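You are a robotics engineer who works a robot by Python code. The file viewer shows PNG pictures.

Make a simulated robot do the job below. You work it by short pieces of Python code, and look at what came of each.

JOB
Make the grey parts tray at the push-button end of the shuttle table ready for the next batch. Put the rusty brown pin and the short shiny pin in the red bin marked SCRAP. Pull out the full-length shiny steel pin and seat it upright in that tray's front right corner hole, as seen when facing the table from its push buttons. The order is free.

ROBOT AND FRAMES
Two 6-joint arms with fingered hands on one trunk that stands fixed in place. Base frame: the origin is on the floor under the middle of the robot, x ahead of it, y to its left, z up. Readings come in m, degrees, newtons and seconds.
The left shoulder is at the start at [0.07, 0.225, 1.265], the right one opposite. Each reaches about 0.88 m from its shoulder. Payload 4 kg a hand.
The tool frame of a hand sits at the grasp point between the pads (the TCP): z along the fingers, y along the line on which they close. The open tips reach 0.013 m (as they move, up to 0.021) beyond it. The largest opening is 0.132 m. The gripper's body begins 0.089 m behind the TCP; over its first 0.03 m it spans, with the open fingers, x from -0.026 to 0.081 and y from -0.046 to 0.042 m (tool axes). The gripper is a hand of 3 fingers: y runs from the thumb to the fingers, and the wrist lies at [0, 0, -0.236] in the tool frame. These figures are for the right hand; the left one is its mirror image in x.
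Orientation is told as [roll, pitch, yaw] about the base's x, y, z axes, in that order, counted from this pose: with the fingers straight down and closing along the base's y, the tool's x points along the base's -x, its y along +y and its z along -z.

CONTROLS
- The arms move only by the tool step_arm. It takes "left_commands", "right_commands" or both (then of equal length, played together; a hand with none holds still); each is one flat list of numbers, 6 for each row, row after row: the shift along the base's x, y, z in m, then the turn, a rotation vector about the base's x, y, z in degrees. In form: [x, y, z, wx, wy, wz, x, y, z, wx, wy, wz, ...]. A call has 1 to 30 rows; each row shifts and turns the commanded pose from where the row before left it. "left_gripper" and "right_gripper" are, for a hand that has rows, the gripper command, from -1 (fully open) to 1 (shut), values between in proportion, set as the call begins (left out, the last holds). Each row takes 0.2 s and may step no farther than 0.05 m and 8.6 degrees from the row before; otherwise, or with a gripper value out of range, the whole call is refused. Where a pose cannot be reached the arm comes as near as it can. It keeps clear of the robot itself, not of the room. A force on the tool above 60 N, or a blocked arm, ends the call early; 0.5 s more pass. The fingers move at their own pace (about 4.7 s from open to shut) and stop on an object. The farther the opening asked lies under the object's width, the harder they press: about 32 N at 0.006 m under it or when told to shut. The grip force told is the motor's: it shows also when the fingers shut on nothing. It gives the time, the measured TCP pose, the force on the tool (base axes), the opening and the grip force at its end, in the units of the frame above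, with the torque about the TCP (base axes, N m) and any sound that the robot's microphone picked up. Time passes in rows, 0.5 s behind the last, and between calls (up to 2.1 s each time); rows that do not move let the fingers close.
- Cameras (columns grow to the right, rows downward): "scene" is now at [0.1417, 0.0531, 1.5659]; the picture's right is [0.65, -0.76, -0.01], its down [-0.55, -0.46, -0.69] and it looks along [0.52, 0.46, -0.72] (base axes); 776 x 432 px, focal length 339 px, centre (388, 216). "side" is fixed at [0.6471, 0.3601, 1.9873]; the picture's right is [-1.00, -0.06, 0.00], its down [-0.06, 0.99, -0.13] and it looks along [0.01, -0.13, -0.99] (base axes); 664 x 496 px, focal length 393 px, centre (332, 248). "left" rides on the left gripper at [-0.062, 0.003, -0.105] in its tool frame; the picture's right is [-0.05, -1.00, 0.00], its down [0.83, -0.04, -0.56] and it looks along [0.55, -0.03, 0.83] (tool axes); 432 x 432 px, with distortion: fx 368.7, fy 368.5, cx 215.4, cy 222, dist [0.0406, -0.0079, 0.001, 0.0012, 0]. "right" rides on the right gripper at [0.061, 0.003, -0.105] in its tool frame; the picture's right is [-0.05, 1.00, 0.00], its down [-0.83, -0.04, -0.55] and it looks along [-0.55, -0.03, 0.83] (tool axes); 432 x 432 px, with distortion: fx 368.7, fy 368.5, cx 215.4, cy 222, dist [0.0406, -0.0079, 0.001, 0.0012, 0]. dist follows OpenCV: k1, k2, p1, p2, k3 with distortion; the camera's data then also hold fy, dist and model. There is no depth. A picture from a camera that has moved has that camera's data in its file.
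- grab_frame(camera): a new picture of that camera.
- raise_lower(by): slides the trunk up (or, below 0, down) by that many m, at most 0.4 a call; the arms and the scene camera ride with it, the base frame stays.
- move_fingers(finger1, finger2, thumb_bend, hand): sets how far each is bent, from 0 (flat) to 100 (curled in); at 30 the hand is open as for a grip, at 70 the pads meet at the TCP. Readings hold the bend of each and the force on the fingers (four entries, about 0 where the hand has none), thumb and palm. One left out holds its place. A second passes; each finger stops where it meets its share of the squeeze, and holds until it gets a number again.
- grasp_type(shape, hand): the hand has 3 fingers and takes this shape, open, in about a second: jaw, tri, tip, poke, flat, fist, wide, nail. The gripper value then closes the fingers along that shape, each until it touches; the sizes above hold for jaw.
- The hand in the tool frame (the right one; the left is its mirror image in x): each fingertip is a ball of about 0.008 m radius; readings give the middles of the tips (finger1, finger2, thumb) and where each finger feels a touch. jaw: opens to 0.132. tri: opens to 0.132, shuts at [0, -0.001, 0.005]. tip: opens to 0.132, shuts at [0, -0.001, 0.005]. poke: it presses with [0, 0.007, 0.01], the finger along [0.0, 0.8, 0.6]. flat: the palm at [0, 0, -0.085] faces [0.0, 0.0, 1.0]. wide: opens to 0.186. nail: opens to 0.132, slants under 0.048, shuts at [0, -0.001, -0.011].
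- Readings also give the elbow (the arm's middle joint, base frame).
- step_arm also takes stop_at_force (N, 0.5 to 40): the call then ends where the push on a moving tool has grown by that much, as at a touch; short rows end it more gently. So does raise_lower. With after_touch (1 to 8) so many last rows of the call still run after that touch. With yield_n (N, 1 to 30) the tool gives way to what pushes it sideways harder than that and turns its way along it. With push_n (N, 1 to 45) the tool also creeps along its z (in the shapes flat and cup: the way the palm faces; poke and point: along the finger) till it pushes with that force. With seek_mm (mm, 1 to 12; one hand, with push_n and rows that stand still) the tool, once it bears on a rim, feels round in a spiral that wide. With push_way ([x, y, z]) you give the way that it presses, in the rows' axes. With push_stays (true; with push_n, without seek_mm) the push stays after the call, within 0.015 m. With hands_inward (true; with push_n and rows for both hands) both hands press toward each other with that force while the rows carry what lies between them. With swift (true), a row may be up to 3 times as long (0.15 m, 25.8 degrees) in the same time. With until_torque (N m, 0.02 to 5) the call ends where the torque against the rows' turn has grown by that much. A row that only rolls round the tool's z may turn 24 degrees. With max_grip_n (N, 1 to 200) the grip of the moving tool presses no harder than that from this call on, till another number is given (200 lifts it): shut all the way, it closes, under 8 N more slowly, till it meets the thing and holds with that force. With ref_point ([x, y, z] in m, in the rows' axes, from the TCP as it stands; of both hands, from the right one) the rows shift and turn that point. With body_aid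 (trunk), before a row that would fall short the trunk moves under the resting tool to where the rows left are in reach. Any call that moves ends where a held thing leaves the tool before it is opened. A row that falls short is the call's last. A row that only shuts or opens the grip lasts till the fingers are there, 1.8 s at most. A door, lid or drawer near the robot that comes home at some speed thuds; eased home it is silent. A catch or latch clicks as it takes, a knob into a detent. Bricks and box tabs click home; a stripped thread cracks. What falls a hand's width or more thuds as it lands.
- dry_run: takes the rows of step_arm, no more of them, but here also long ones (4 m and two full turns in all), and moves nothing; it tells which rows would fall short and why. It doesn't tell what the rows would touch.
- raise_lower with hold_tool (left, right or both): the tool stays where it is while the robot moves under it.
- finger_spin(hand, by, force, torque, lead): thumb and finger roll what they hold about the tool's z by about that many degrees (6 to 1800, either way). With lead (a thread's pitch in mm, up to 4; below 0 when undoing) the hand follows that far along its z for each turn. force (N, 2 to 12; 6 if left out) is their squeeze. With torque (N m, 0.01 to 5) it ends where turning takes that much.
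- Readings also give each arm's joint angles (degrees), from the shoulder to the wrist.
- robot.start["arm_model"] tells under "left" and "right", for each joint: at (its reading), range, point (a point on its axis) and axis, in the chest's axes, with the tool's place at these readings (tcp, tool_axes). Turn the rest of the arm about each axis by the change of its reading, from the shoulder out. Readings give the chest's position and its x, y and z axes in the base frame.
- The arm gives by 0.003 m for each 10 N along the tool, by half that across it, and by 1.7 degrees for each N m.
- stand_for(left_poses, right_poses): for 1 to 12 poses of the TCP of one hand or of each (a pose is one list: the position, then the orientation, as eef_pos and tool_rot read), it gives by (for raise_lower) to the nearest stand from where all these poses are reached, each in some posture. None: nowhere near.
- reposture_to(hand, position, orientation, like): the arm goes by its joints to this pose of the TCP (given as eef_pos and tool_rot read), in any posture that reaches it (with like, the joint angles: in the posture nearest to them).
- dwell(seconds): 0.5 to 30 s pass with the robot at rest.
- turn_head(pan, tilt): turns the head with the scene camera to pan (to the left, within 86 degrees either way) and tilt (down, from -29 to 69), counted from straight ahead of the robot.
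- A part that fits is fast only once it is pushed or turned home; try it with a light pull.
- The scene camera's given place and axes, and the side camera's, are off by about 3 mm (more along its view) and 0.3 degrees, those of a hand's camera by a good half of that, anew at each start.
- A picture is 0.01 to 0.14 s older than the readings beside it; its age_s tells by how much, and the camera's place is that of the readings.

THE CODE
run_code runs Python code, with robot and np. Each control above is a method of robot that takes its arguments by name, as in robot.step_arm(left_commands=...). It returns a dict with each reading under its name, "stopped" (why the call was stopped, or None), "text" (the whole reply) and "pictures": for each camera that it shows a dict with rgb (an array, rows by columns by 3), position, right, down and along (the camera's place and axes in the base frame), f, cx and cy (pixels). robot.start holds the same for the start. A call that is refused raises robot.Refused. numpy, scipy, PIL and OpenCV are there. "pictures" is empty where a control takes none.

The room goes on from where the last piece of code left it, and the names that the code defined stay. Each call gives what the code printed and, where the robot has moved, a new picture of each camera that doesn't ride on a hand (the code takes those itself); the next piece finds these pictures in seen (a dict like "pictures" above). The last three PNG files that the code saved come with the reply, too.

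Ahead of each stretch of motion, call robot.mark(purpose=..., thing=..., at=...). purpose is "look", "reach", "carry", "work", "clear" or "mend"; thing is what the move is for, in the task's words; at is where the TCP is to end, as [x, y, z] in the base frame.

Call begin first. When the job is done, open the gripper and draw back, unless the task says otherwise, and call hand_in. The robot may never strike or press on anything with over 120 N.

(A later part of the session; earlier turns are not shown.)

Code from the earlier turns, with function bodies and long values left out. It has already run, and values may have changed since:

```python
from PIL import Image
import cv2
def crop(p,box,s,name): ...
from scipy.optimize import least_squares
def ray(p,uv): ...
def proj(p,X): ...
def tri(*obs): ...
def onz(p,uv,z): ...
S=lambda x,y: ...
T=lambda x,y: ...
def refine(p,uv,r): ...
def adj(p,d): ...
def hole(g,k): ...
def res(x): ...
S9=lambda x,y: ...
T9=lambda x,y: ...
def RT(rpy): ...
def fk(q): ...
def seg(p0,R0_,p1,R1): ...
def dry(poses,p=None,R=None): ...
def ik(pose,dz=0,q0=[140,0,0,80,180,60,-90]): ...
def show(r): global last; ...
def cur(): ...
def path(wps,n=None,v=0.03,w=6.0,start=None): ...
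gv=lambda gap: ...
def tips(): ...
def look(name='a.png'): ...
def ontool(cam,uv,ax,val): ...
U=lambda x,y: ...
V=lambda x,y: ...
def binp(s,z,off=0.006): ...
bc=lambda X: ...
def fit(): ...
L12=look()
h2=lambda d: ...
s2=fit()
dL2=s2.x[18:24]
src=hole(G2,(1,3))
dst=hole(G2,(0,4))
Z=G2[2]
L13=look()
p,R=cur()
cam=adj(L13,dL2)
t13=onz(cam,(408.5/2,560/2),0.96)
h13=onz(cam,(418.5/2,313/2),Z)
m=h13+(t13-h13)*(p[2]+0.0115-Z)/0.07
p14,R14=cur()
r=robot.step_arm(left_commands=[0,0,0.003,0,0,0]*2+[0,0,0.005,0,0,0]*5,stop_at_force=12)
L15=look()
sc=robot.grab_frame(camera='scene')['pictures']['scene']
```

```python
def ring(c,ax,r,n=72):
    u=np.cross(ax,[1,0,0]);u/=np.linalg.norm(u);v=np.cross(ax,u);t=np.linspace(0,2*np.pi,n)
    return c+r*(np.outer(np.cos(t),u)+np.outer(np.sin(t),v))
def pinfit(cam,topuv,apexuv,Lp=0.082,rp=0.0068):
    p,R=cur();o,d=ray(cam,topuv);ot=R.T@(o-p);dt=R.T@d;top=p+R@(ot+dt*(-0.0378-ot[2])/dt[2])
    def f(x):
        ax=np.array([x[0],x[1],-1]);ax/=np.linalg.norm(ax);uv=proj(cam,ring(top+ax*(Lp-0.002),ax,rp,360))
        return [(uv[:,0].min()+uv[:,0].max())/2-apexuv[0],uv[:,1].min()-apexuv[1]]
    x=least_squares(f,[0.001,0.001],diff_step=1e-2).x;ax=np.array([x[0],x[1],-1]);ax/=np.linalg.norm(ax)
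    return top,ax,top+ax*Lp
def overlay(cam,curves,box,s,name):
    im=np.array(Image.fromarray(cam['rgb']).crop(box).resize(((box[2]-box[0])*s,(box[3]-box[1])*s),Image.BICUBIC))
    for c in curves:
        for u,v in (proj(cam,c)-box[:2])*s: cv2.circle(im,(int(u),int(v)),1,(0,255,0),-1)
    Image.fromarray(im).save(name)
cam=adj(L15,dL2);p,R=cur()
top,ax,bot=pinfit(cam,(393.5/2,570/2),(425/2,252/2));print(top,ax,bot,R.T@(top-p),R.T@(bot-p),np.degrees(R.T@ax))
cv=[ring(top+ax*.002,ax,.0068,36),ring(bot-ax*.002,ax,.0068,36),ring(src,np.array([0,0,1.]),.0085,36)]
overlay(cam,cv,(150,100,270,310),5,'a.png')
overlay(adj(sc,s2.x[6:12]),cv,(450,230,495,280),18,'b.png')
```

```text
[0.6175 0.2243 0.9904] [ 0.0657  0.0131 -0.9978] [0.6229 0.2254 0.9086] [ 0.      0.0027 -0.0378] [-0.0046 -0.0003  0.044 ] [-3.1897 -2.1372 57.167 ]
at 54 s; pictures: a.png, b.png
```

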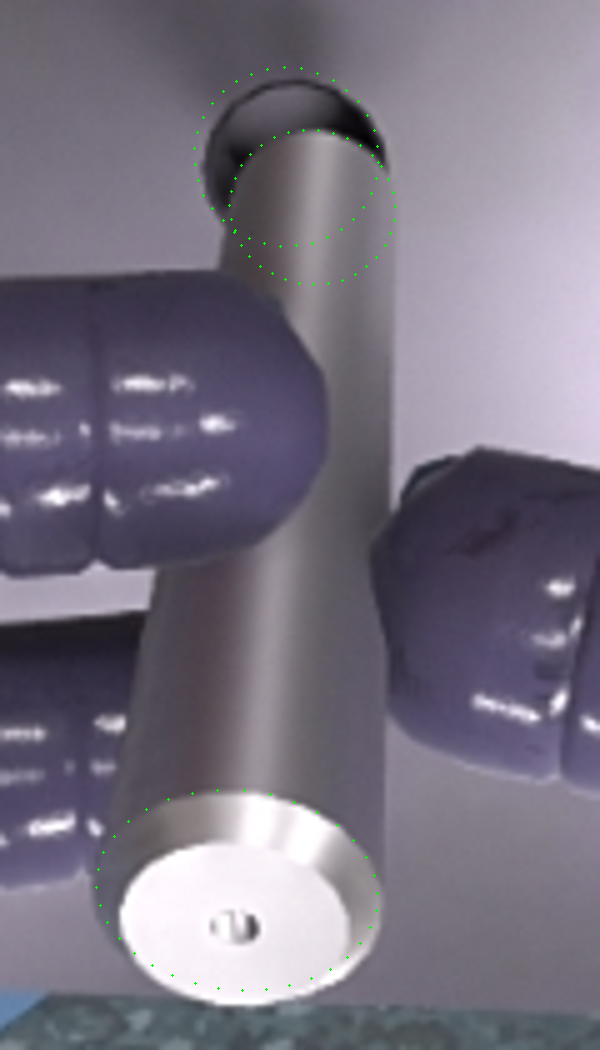

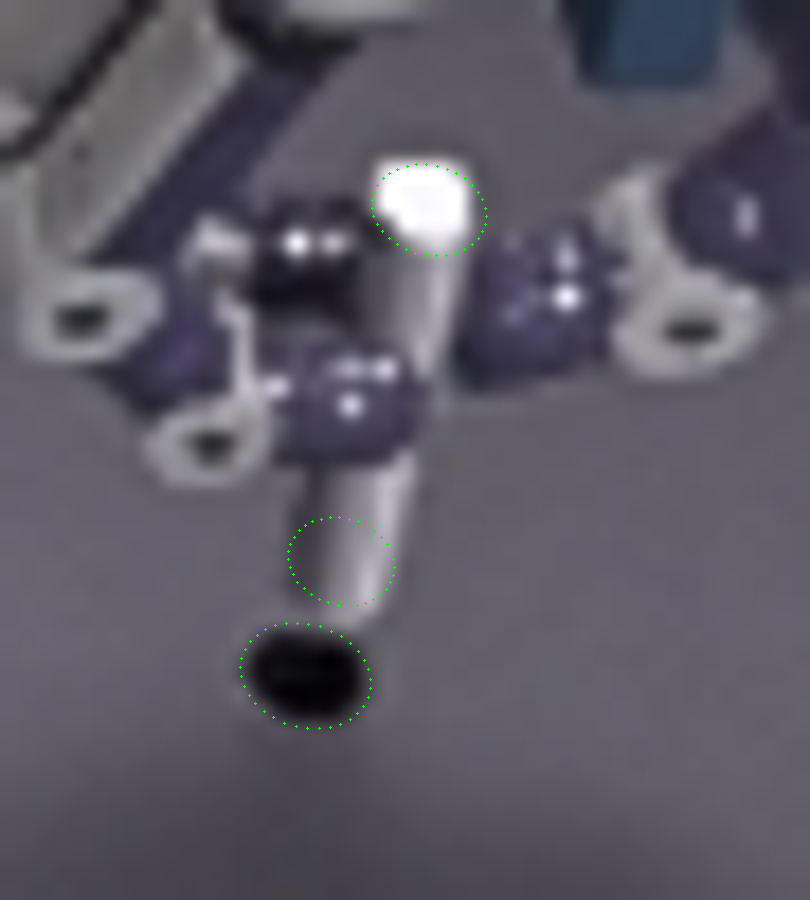

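```python
bt=np.array([-0.0033,-0.0003,0.0465]);at_=np.array([-0.003,-0.003,0.084]);at_/=np.linalg.norm(at_)
rp_=least_squares(lambda x:(RT([x[0],x[1],45])@at_)[:2],[0,0]).x;ori=[rp_[0],rp_[1],45];print(ori)
tg=dst+[0,0,0.007]-RT(ori)@bt;print(tg)
robot.mark(purpose='carry',thing='full-length shiny steel pin',at=[float(tg[0]),float(tg[1]),0.922])
mid=(cur()[0]+tg)/2
rows=path([[mid[0],mid[1],0.958,ori[0]/2,ori[1]/2,45],[*tg,*ori]],v=0.02)
r=robot.step_arm(left_commands=rows+[0]*6);show(r);L16=look()
sc=robot.grab_frame(camera='scene')['pictures']['scene'];crop(sc,(500,255,550,305),18,'b.png')
crop(L16,(150,100,270,310),5,'c.png')
```

```text
[np.float64(2.0454084888938255), np.float64(2.044106371652902), 45]
[0.6309 0.0899 0.9436]
stopped: None
time: 56.7
left_eef_pos: [0.6316, 0.0891, 0.9445]
left_tool_rot: [2.3, 1.9, 45.1]
left_wrist_force: [0.3, 0.4, -0.9]
left_torque: [0.01, 0.0, -0.05]
left_finger_gap: 0.0013
left_grip_force: 6.5
left_shape: nail
left_bend: [75.0, 74.0, 88.0]
left_finger forces: [2.9, 5.6, 0.1, 0.0, 5.9, 0.0]
left_fingertips: [[-0.0121, 0.0072, -0.0093], [0.0121, 0.0077, -0.0111], [0.0005, -0.0124, -0.0119]]
left_touch: [[-0.0066, 0.0048, -0.01], [0.007, 0.0041, -0.0091], [0.0005, -0.0053, -0.0109]]
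left_joint angles: [115.8, -16.3, 0.0, 64.8, 9.3, -52.4, 143.9]
left_elbow: [0.3605, 0.1375, 1.3715]
left joints allow a turn about the tool's z of: [310.0, -20.0]
trunk travel left (down, up): [-0.798, 0.042]
at 57 s; pictures: scene, side, a.png, b.png, c.png
```

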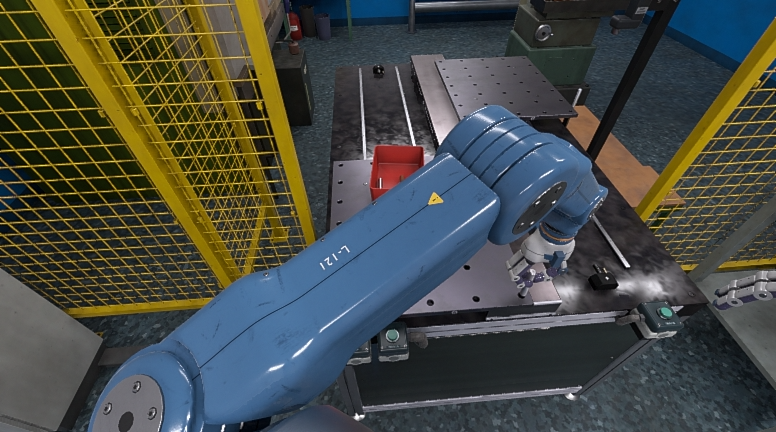

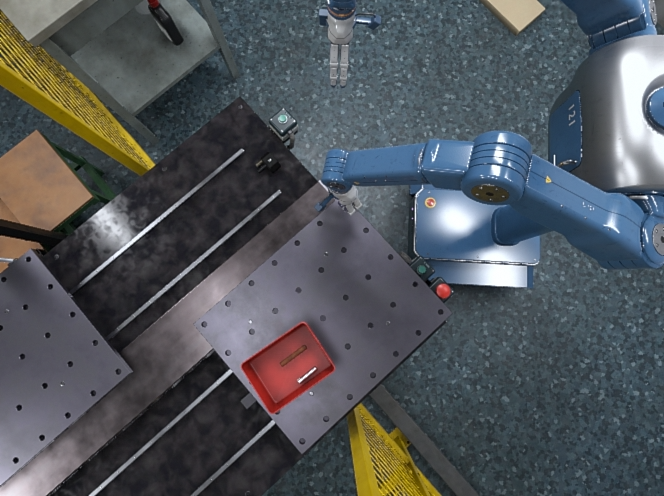

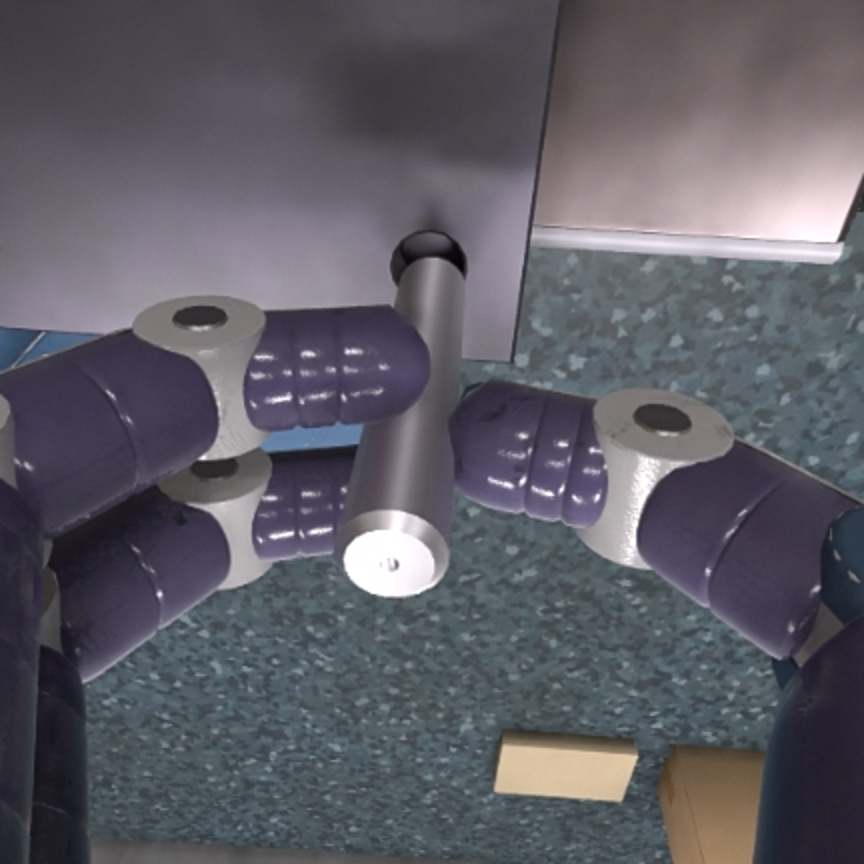

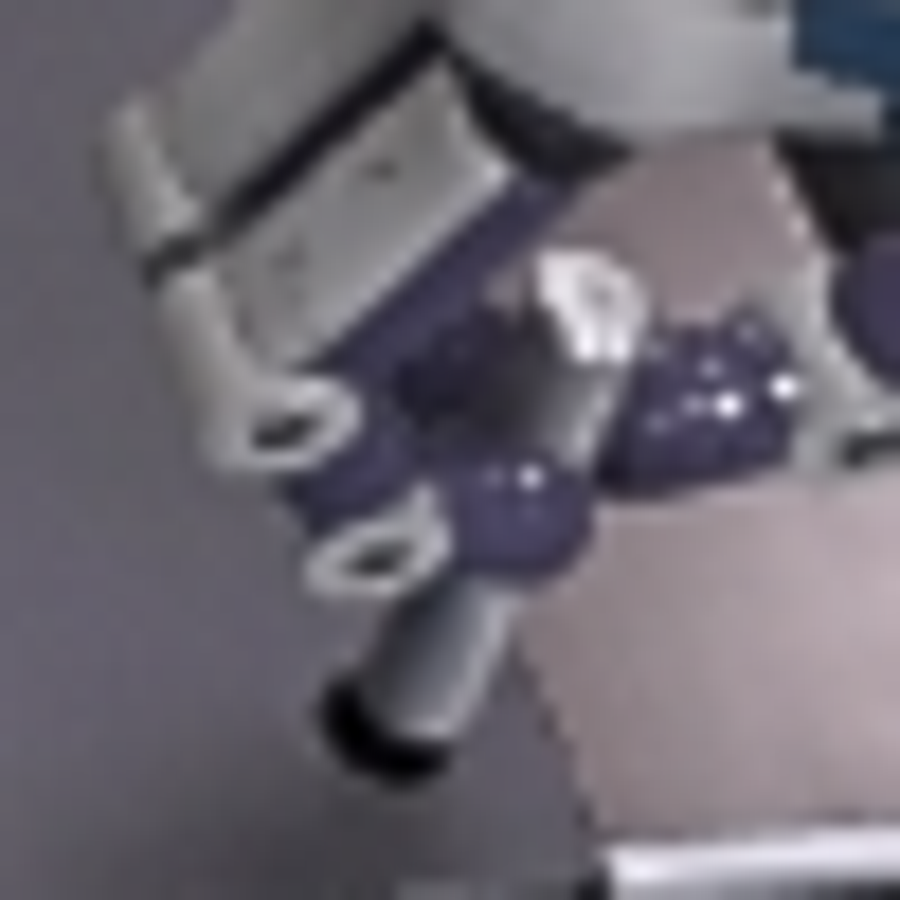

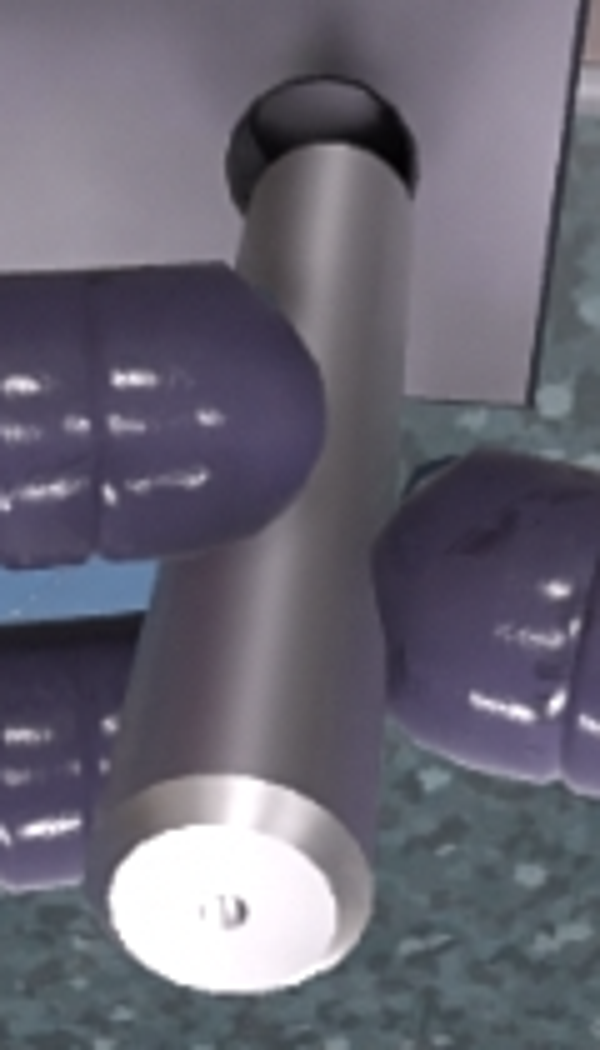

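```python
p,R=cur();cam=adj(L16,dL2);scA=adj(sc,s2.x[6:12])
def fitring(cam,z,r,umid,vtop,c0):
    def f(x):
        uv=proj(cam,ring(np.r_[x,z],np.array([0,0,1.]),r,720));return [(uv[:,0].min()+uv[:,0].max())/2-umid,uv[:,1].min()-vtop]
    c=np.r_[least_squares(f,c0[:2],diff_step=1e-4).x,z];uv=proj(cam,ring(c,np.array([0,0,1.]),r,720));return c,np.ptp(uv[:,0])*5
hc,w_=fitring(cam,Z,0.0083,150+321.5/5,100+73/5,dst);print('hole',hc,w_,dst)
for z in (0.897,0.90,0.903): 
    c,w_=fitring(cam,z,0.007,150+328/5,100+141/5,dst);c2=onz(scA,(500+415/18,255+697/18),z);h_s=onz(scA,(500+385/18,255+732/18),Z)
    print(z,'hand',c-hc,w_,'scene',c2-h_s)
top,ax,bot=pinfit(cam,(150+223/5,100+910/5),(150+328/5,100+141/5),0.084,0.007);print(top,bot,np.degrees(ax))
cv=[ring(top+ax*.002,ax,.007,36),ring(bot-ax*.002,ax,.007,36),ring(hc,np.array([0,0,1.]),.0083,36)]
overlay(scA,cv,(500,255,550,305),18,'b.png')
```

```text
hole [0.631  0.0912 0.89  ] 188.1214384023221 [0.6311 0.092  0.89  ]
0.897 hand [-0.0007 -0.002   0.007 ] 163.1321723045174 scene [ 0.0019 -0.001   0.007 ]
0.9 hand [ 0.0002 -0.0012  0.01  ] 166.42049819097025 scene [-0.0003 -0.0012  0.01  ]
0.903 hand [ 0.0011 -0.0004  0.013 ] 169.8441403095329 scene [-0.0025 -0.0014  0.013 ]
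[0.6309 0.0921 0.9824] [0.6313 0.09   0.8984] [  0.2631  -1.4427 -57.277 ]
at 57 s; pictures: b.png
```

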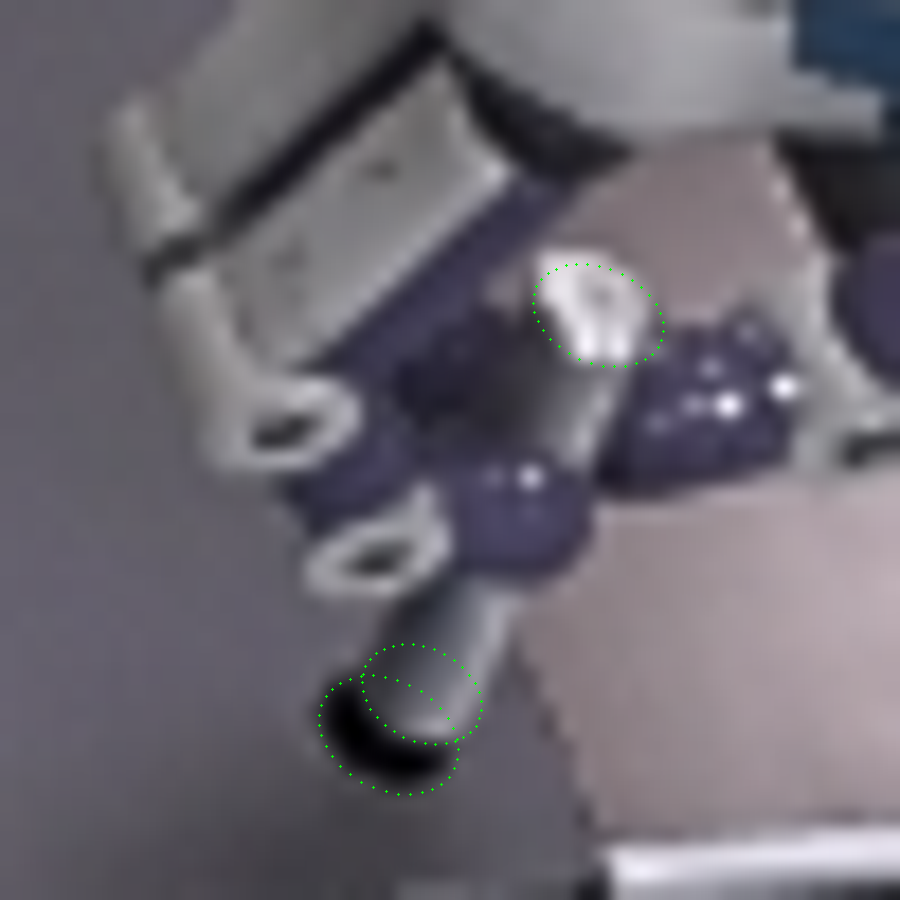

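```python
rows=[0,0.0002,-0.003,1.4,0.2,0]+[0,0,-0.002,0,0,0]*12
r=robot.step_arm(left_commands=rows,stop_at_force=4);show(r);L17=look()
sc=robot.grab_frame(camera='scene')['pictures']['scene'];crop(sc,(500,255,550,305),18,'b.png')
```

```text
stopped: stopped in row 7 (left hand): the force on the tool changed by as much as was asked; the commanded pose now lies on the row's line, as far along as the tool got
time: 58.5
left_eef_pos: [0.6328, 0.0906, 0.9351]
left_tool_rot: [3.7, 1.2, 45.1]
left_wrist_force: [0.3, -0.7, -0.7]
left_torque: [-0.02, -0.01, -0.02]
left_finger_gap: 0.0016
left_grip_force: 7.4
left_shape: nail
left_bend: [75.0, 74.0, 88.0]
left_finger forces: [3.8, 6.0, 0.1, 0.0, 6.8, 0.0]
left_fingertips: [[-0.0114, 0.0067, -0.011], [0.0121, 0.0077, -0.0111], [0.0002, -0.0111, -0.0112]]
left_touch: [[-0.0058, 0.0041, -0.0108], [0.0071, 0.0038, -0.0087], [0.0001, -0.0047, -0.0116]]
left_joint angles: [114.0, -16.6, 0.0, 62.9, 7.0, -53.1, 145.8]
left_elbow: [0.3639, 0.1335, 1.3643]
left joints allow a turn about the tool's z of: [320.0, -20.0]
trunk travel left (down, up): [-0.798, 0.042]
stopped in row 7 (left hand): the force on the tool changed by as much as was asked; the commanded pose now lies on the row's line, as far along as the tool got
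at 59 s; pictures: scene, side, a.png, b.png
```

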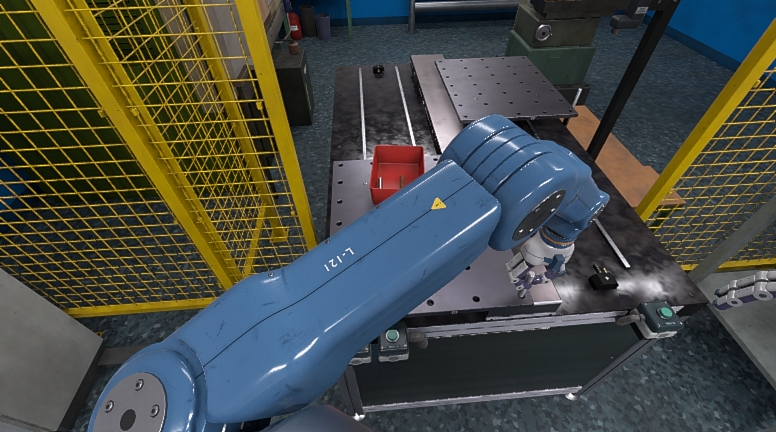

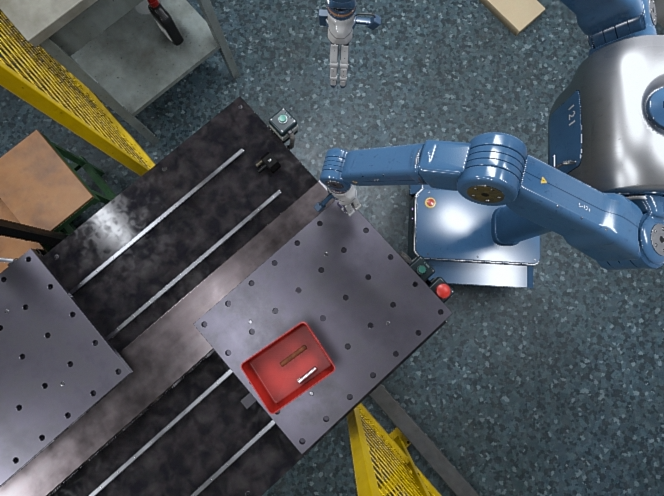

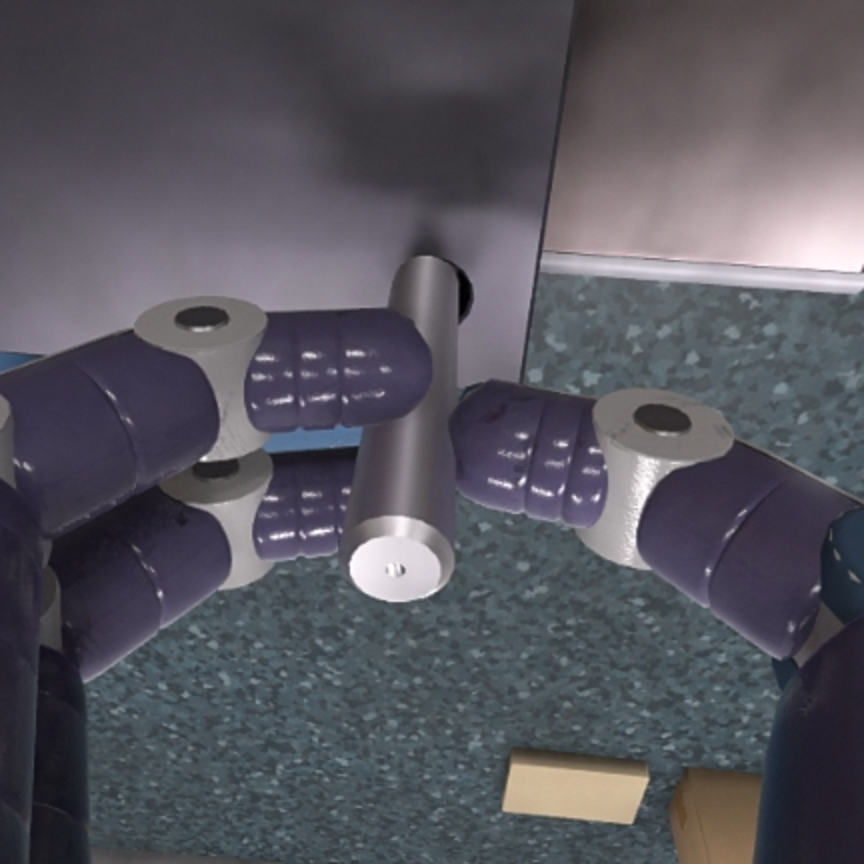

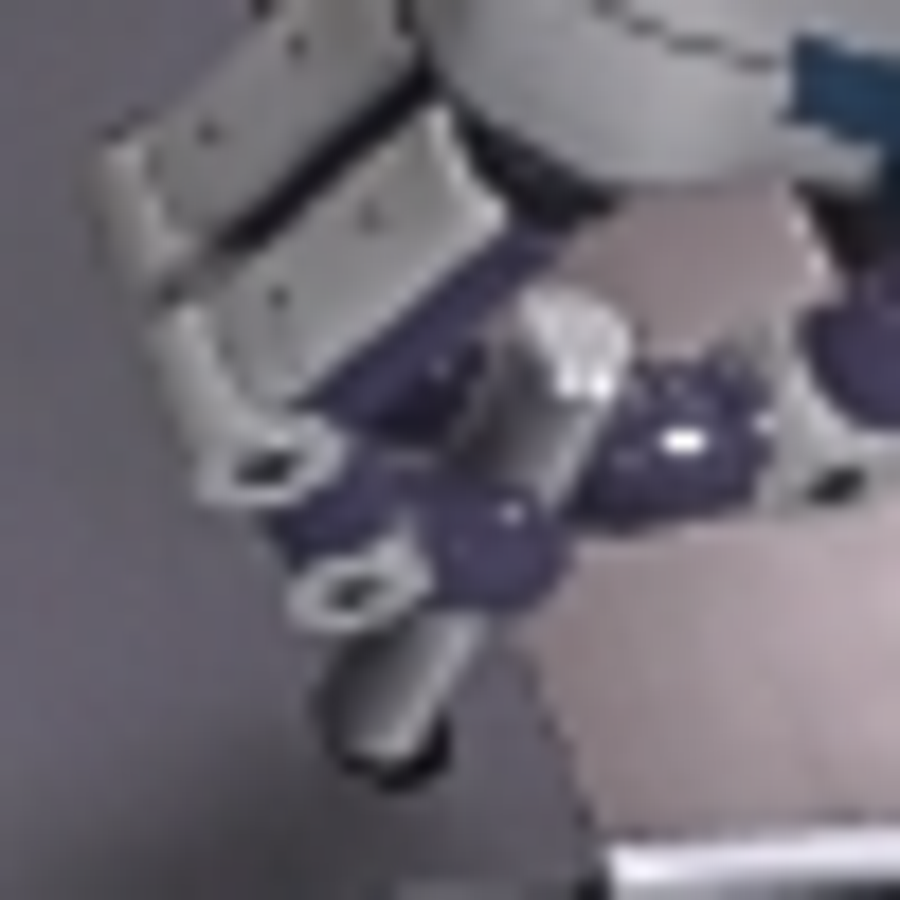

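```python
p,R=cur();L17b=robot.grab_frame(camera='left')['pictures']['left'];cam=adj(L17b,dL2)
top,ax,bot=pinfit(cam,(395/2,569.5/2),(425/2,255/2),0.084,0.007);print(top,bot,np.degrees(ax),bot-hc)
cv=[ring(top+ax*.002,ax,.007,36),ring(bot-ax*.002,ax,.007,36),ring(hc,np.array([0,0,1.]),.0083,36)]
overlay(cam,cv,(180,110,260,190),12,'a.png');crop(L17b,(150,100,270,310),5,'b.png')
```

```text
[0.6315 0.0926 0.9731] [0.6307 0.0949 0.8892] [ -0.5266   1.607  -57.2708] [-0.0003  0.0037 -0.0008]
at 59 s; pictures: a.png, b.png
```

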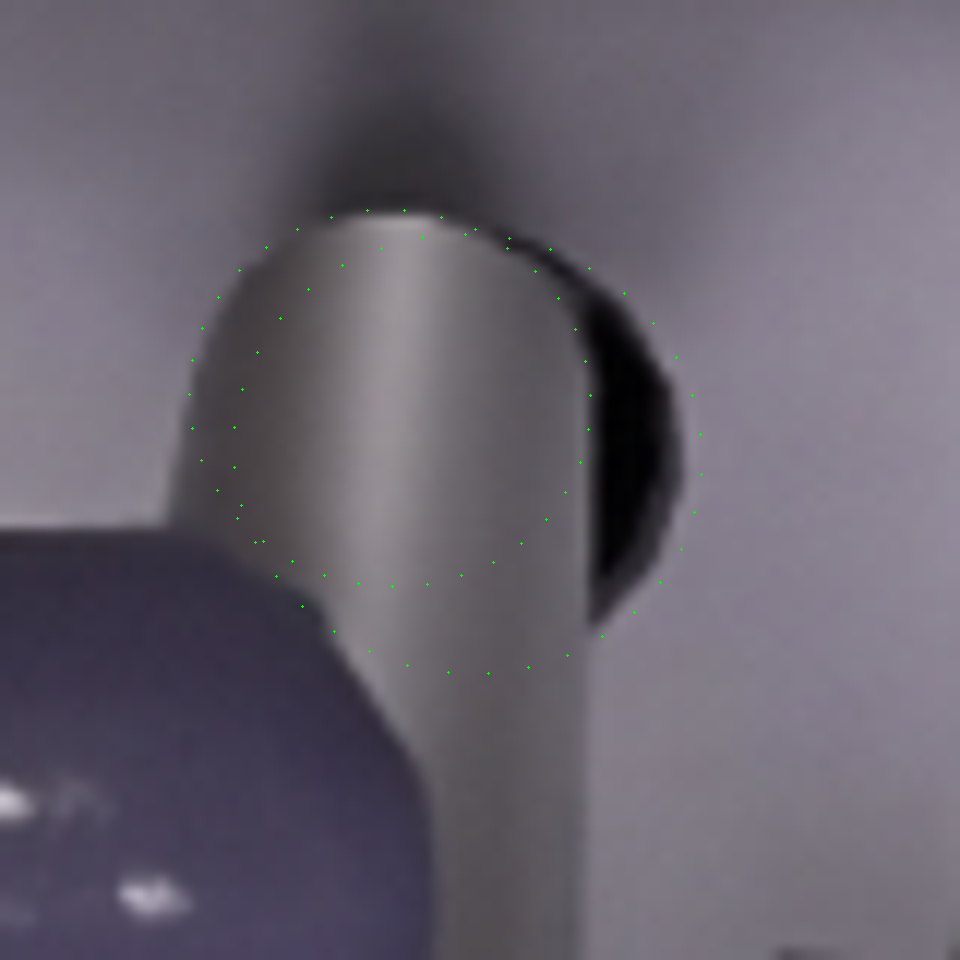

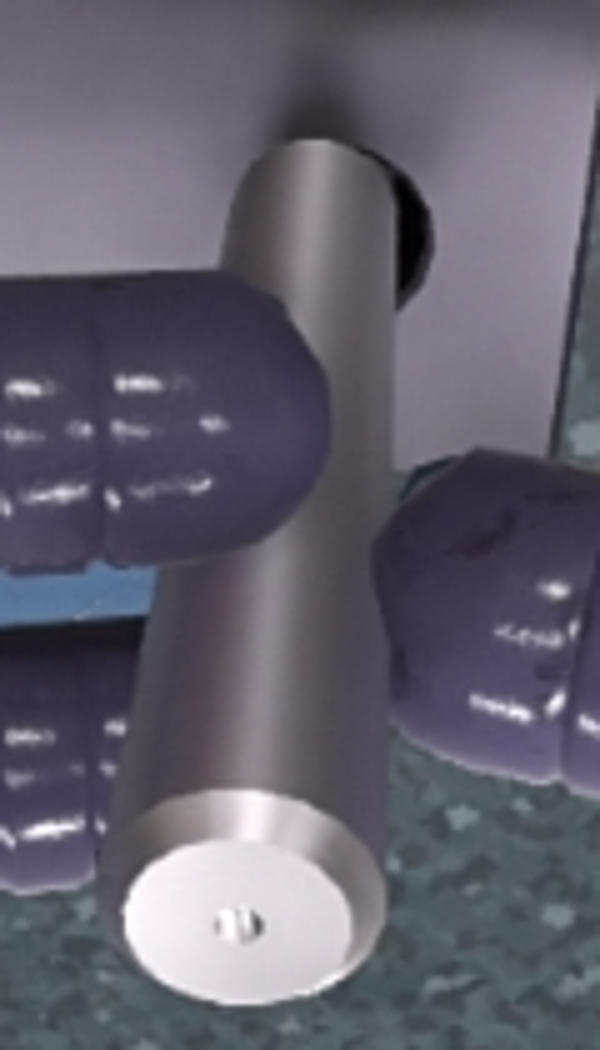

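```python
r=robot.step_arm(left_commands=[0,-0.0004,0.001,0,0,0, -0.0004,-0.0016,0,-1.3,0,0, 0,0,0,0,0,0]);show(r)
L18=robot.grab_frame(camera='left')['pictures']['left'];crop(L18,(150,100,270,310),5,'a.png');crop(L18,(180,110,260,190),12,'c.png')
sc=robot.grab_frame(camera='scene')['pictures']['scene'];crop(sc,(500,255,550,305),18,'b.png')
```

```text
stopped: None
time: 59.4
left_eef_pos: [0.6322, 0.0893, 0.936]
left_tool_rot: [2.8, 2.2, 45.3]
left_wrist_force: [-0.5, -0.2, -1.0]
left_torque: [-0.02, 0.02, 0.0]
left_finger_gap: 0.0015
left_grip_force: 6.8
left_shape: nail
left_bend: [75.0, 74.0, 88.0]
left_finger forces: [3.9, 5.9, 0.0, 0.0, 6.6, 0.1]
left_fingertips: [[-0.0114, 0.0067, -0.011], [0.0121, 0.0077, -0.0111], [0.0002, -0.0111, -0.0112]]
left_touch: [[-0.0058, 0.0039, -0.0106], [0.0078, 0.0035, -0.0096], [-0.0002, -0.0045, -0.0112]]
left_joint angles: [114.3, -16.3, 0.0, 63.4, 8.6, -52.8, 144.7]
left_elbow: [0.3661, 0.1369, 1.3648]
left joints allow a turn about the tool's z of: [310.0, -20.0]
trunk travel left (down, up): [-0.798, 0.042]
at 59 s; pictures: scene, side, a.png, c.png, b.png
```

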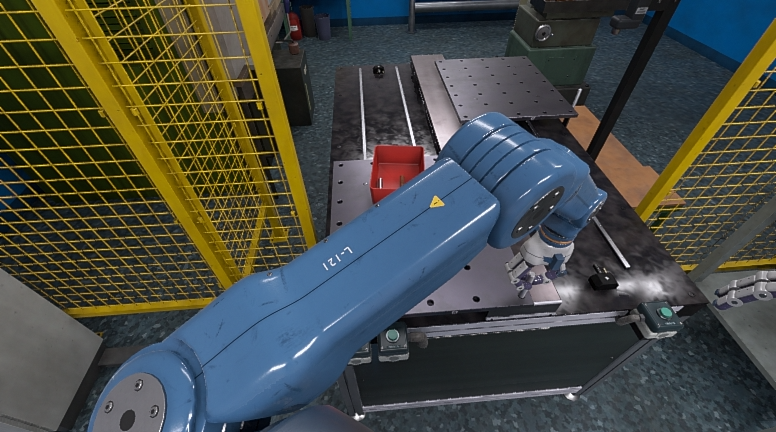

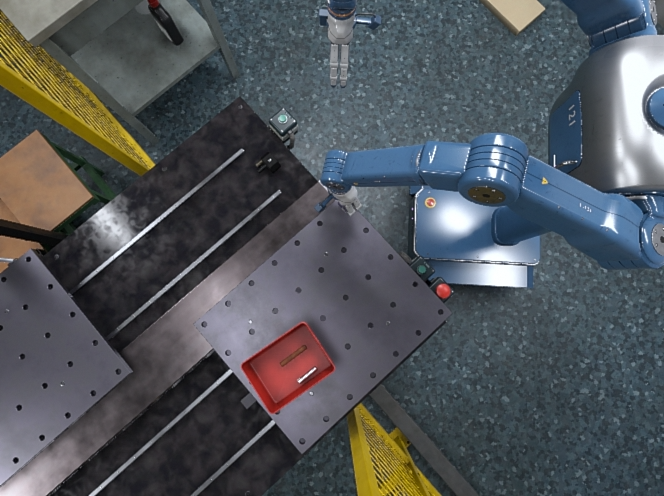

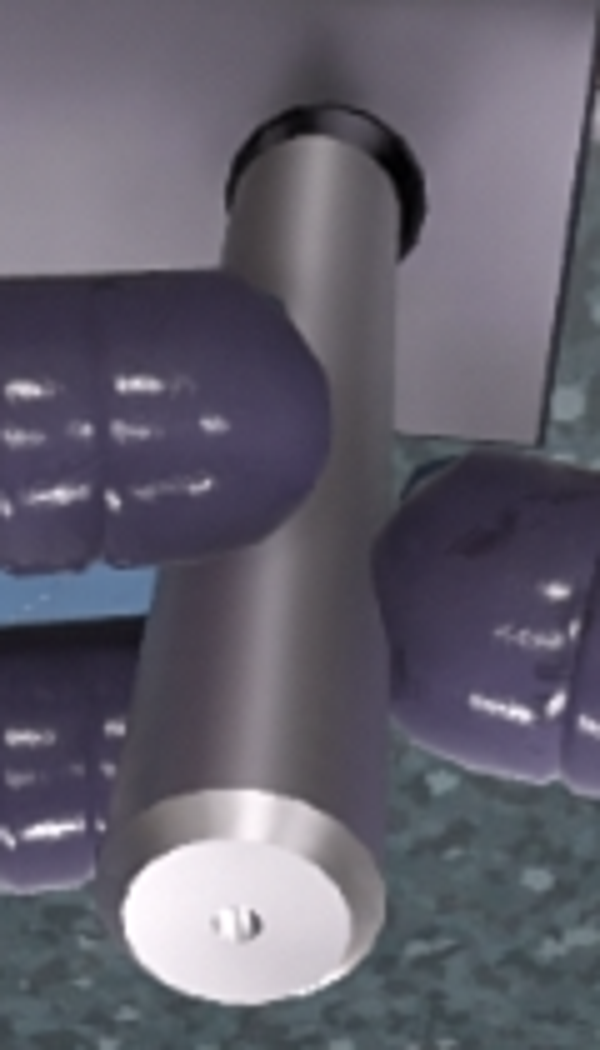

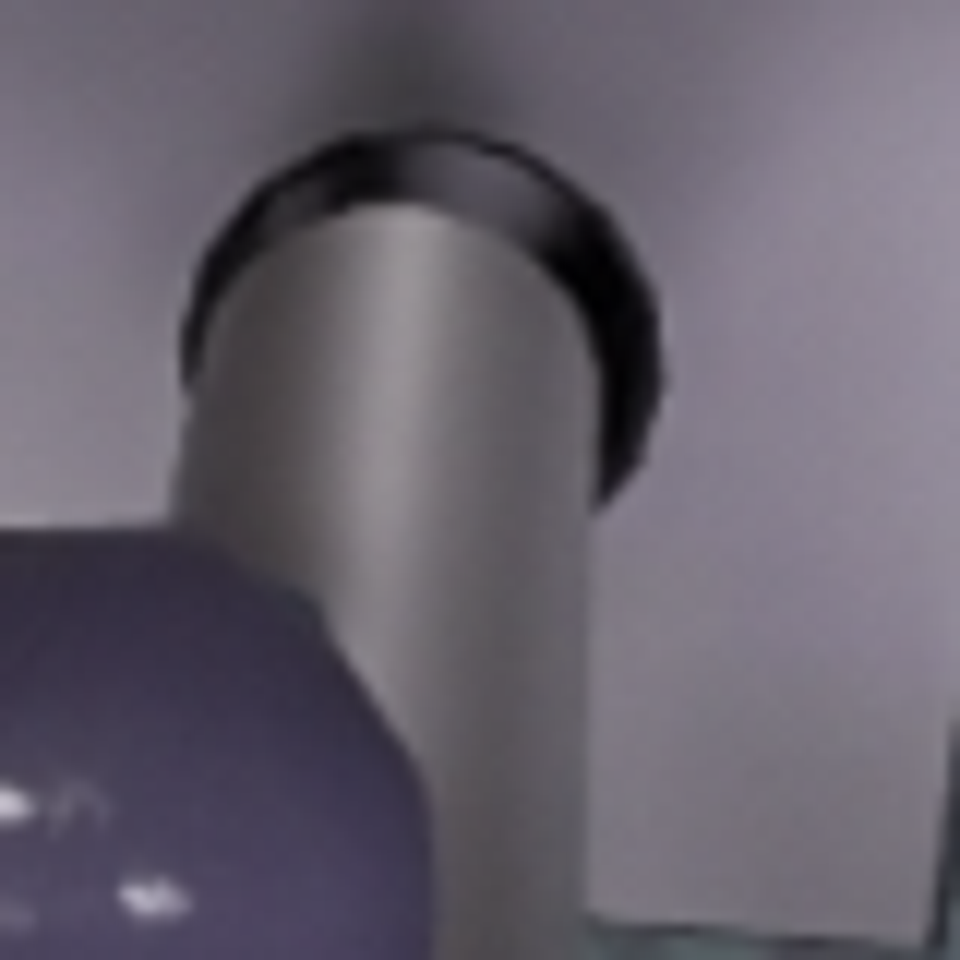

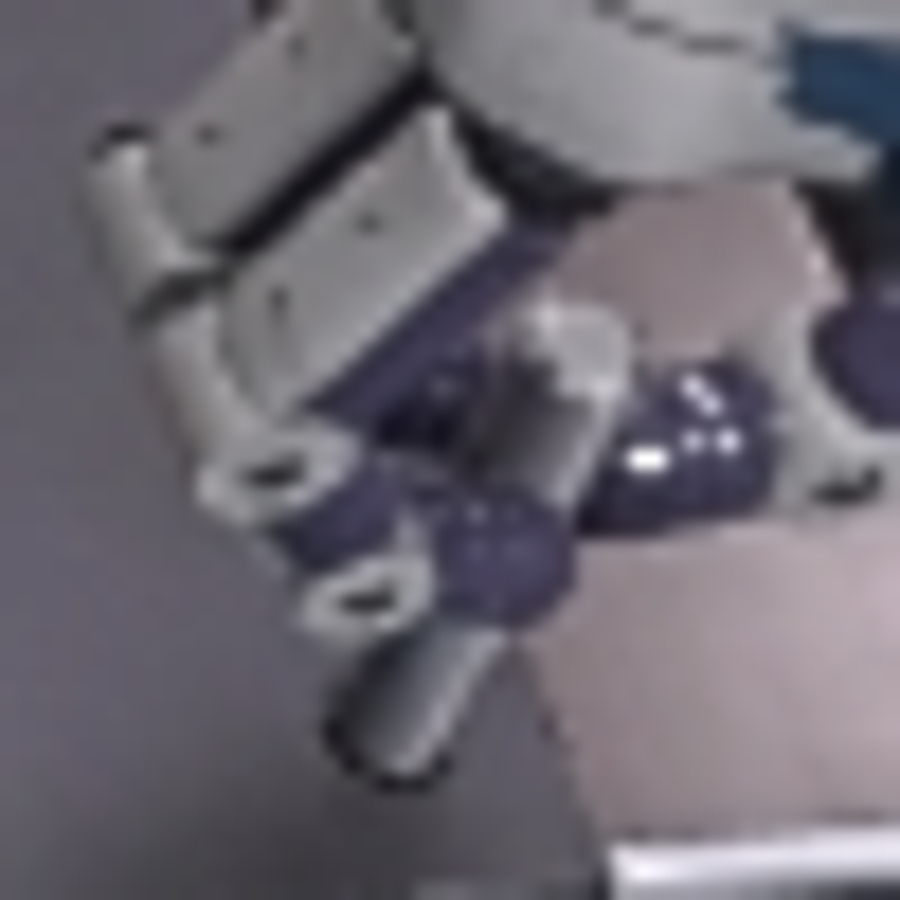

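```python
robot.mark(purpose='work',thing='full-length shiny steel pin',at=[0.6325,0.089,0.922])
r=robot.step_arm(left_commands=[0.0005,-0.0002,-0.001,0,0,0]+[0,0,-0.002,0,0,0]*9,stop_at_force=4);show(r)
L19=robot.grab_frame(camera='left')['pictures']['left'];crop(L19,(150,100,270,310),5,'a.png')
sc=robot.grab_frame(camera='scene')['pictures']['scene'];crop(sc,(500,255,550,305),18,'b.png')
```

```text
stopped: stopped in row 10 (left hand): the force on the tool changed by as much as was asked; the commanded pose now lies on the row's line, as far along as the tool got
time: 62.0
left_eef_pos: [0.6332, 0.0859, 0.9232]
left_tool_rot: [2.6, 2.1, 45.0]
left_wrist_force: [-0.4, -0.3, 0.6]
left_torque: [0.05, -0.01, -0.02]
left_finger_gap: 0.0014
left_grip_force: 7.1
left_shape: nail
left_bend: [75.0, 75.0, 88.0]
left_finger forces: [4.0, 6.0, 0.0, 0.0, 6.6, 0.0]
left_fingertips: [[-0.0114, 0.0067, -0.011], [0.0121, 0.0077, -0.0111], [0.0002, -0.0111, -0.0112]]
left_touch: [[-0.0059, 0.0043, -0.0099], [0.0076, 0.0037, -0.0098], [0.0003, -0.005, -0.0119]]
left_joint angles: [112.4, -16.2, 0.0, 62.6, 8.2, -51.4, 144.6]
left_elbow: [0.3677, 0.1365, 1.3552]
left joints allow a turn about the tool's z of: [310.0, -20.0]
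trunk travel left (down, up): [-0.798, 0.042]
stopped in row 10 (left hand): the force on the tool changed by as much as was asked; the commanded pose now lies on the row's line, as far along as the tool got
at 62 s; pictures: scene, side, a.png, b.png
```

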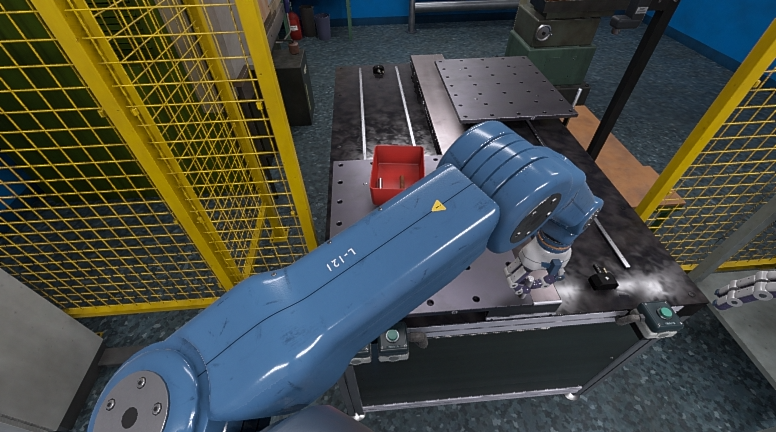

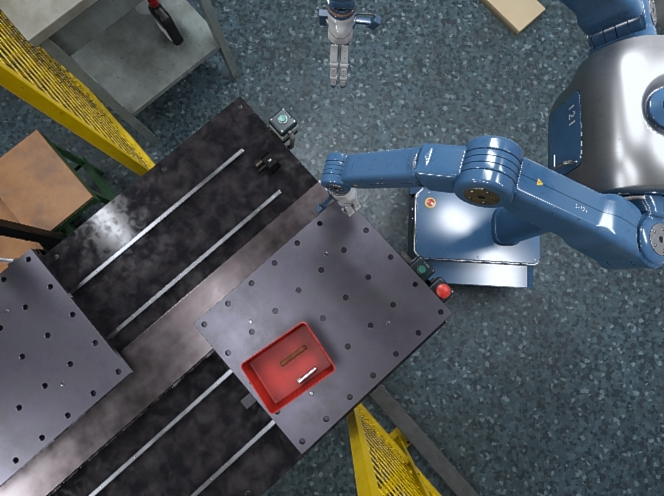

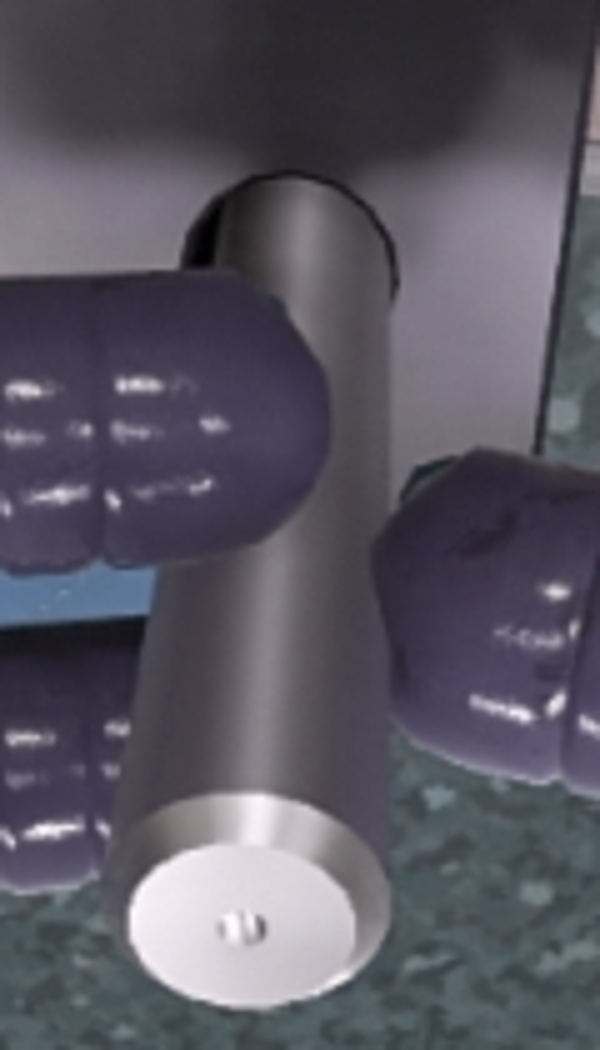

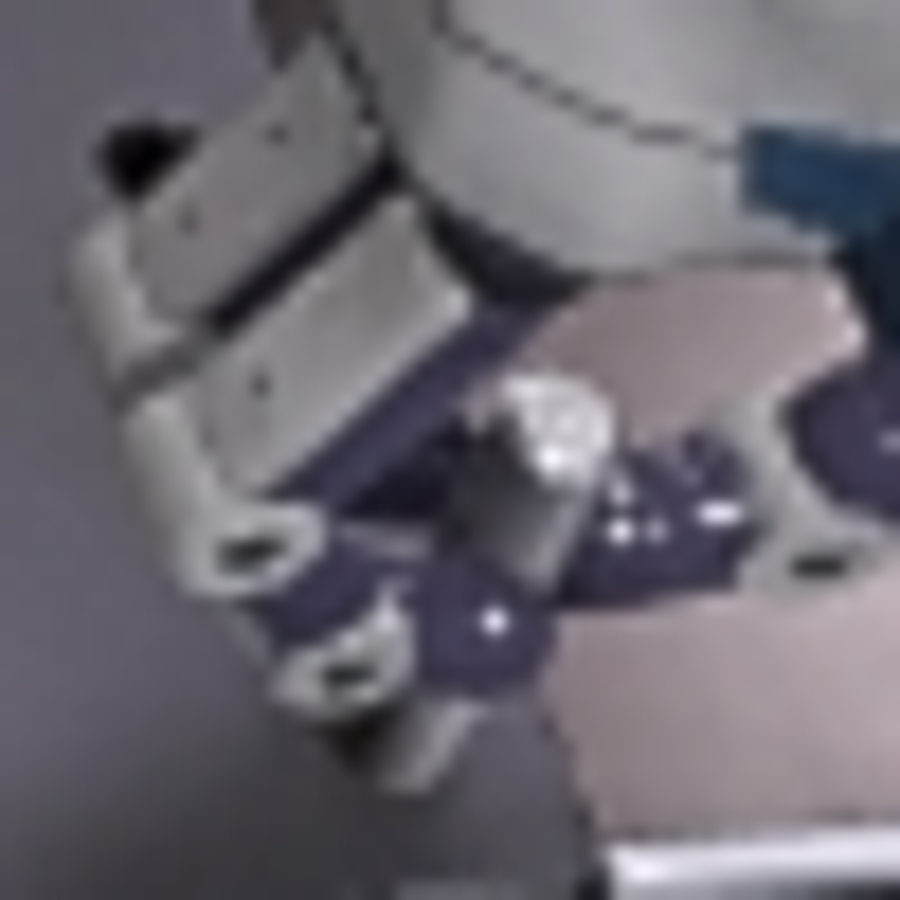

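```python
p,R=cur();cam=adj(L19,dL2)
t19=onz(cam,(150+242/5,100+928/5),0.9603);h19,_=fitring(cam,Z,0.0083,150+291/5,100+171/5,dst);print(t19,h19,t19-h19)
d=np.clip((h19-t19)[:2]*0.7,-0.002,0.002)
robot.mark(purpose='clear',thing='full-length shiny steel pin',at=[0.60,0.10,1.06])
r=robot.step_arm(left_commands=[float(d[0]),float(d[1]),0,0,0,0]+[0]*6*5,left_gripper=gv(0.035));show(r);L20=look()
sc=robot.grab_frame(camera='scene')['pictures']['scene'];crop(sc,(500,255,550,305),18,'b.png')
```

```text
[0.6304 0.0896 0.9603] [0.6294 0.0913 0.89  ] [ 0.001  -0.0017  0.0703]
stopped: None
time: 63.5
left_eef_pos: [0.6312, 0.0899, 0.9215]
left_tool_rot: [2.6, 2.1, 45.0]
left_wrist_force: [-0.2, 0.3, -0.1]
left_mean force: [0.25, -0.05, 0.41]
left_torque: [0.03, -0.01, 0.01]
left_finger_gap: 0.036
left_grip_force: 0.0
left_shape: nail
left_bend: [64.0, 64.0, 47.0]
left_finger forces: [0.1, 0.1, 0.0, 0.1, 0.1, 0.1]
left_fingertips: [[-0.012, 0.0251, -0.0109], [0.0125, 0.0259, -0.0114], [0.0, -0.027, -0.0122]]
left_joint angles: [112.5, -16.0, 0.0, 63.2, 8.2, -51.1, 144.4]
left_elbow: [0.3678, 0.1353, 1.3546]
left joints allow a turn about the tool's z of: [310.0, -20.0]
trunk travel left (down, up): [-0.798, 0.042]
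at 63 s; pictures: scene, side, a.png, b.png
```

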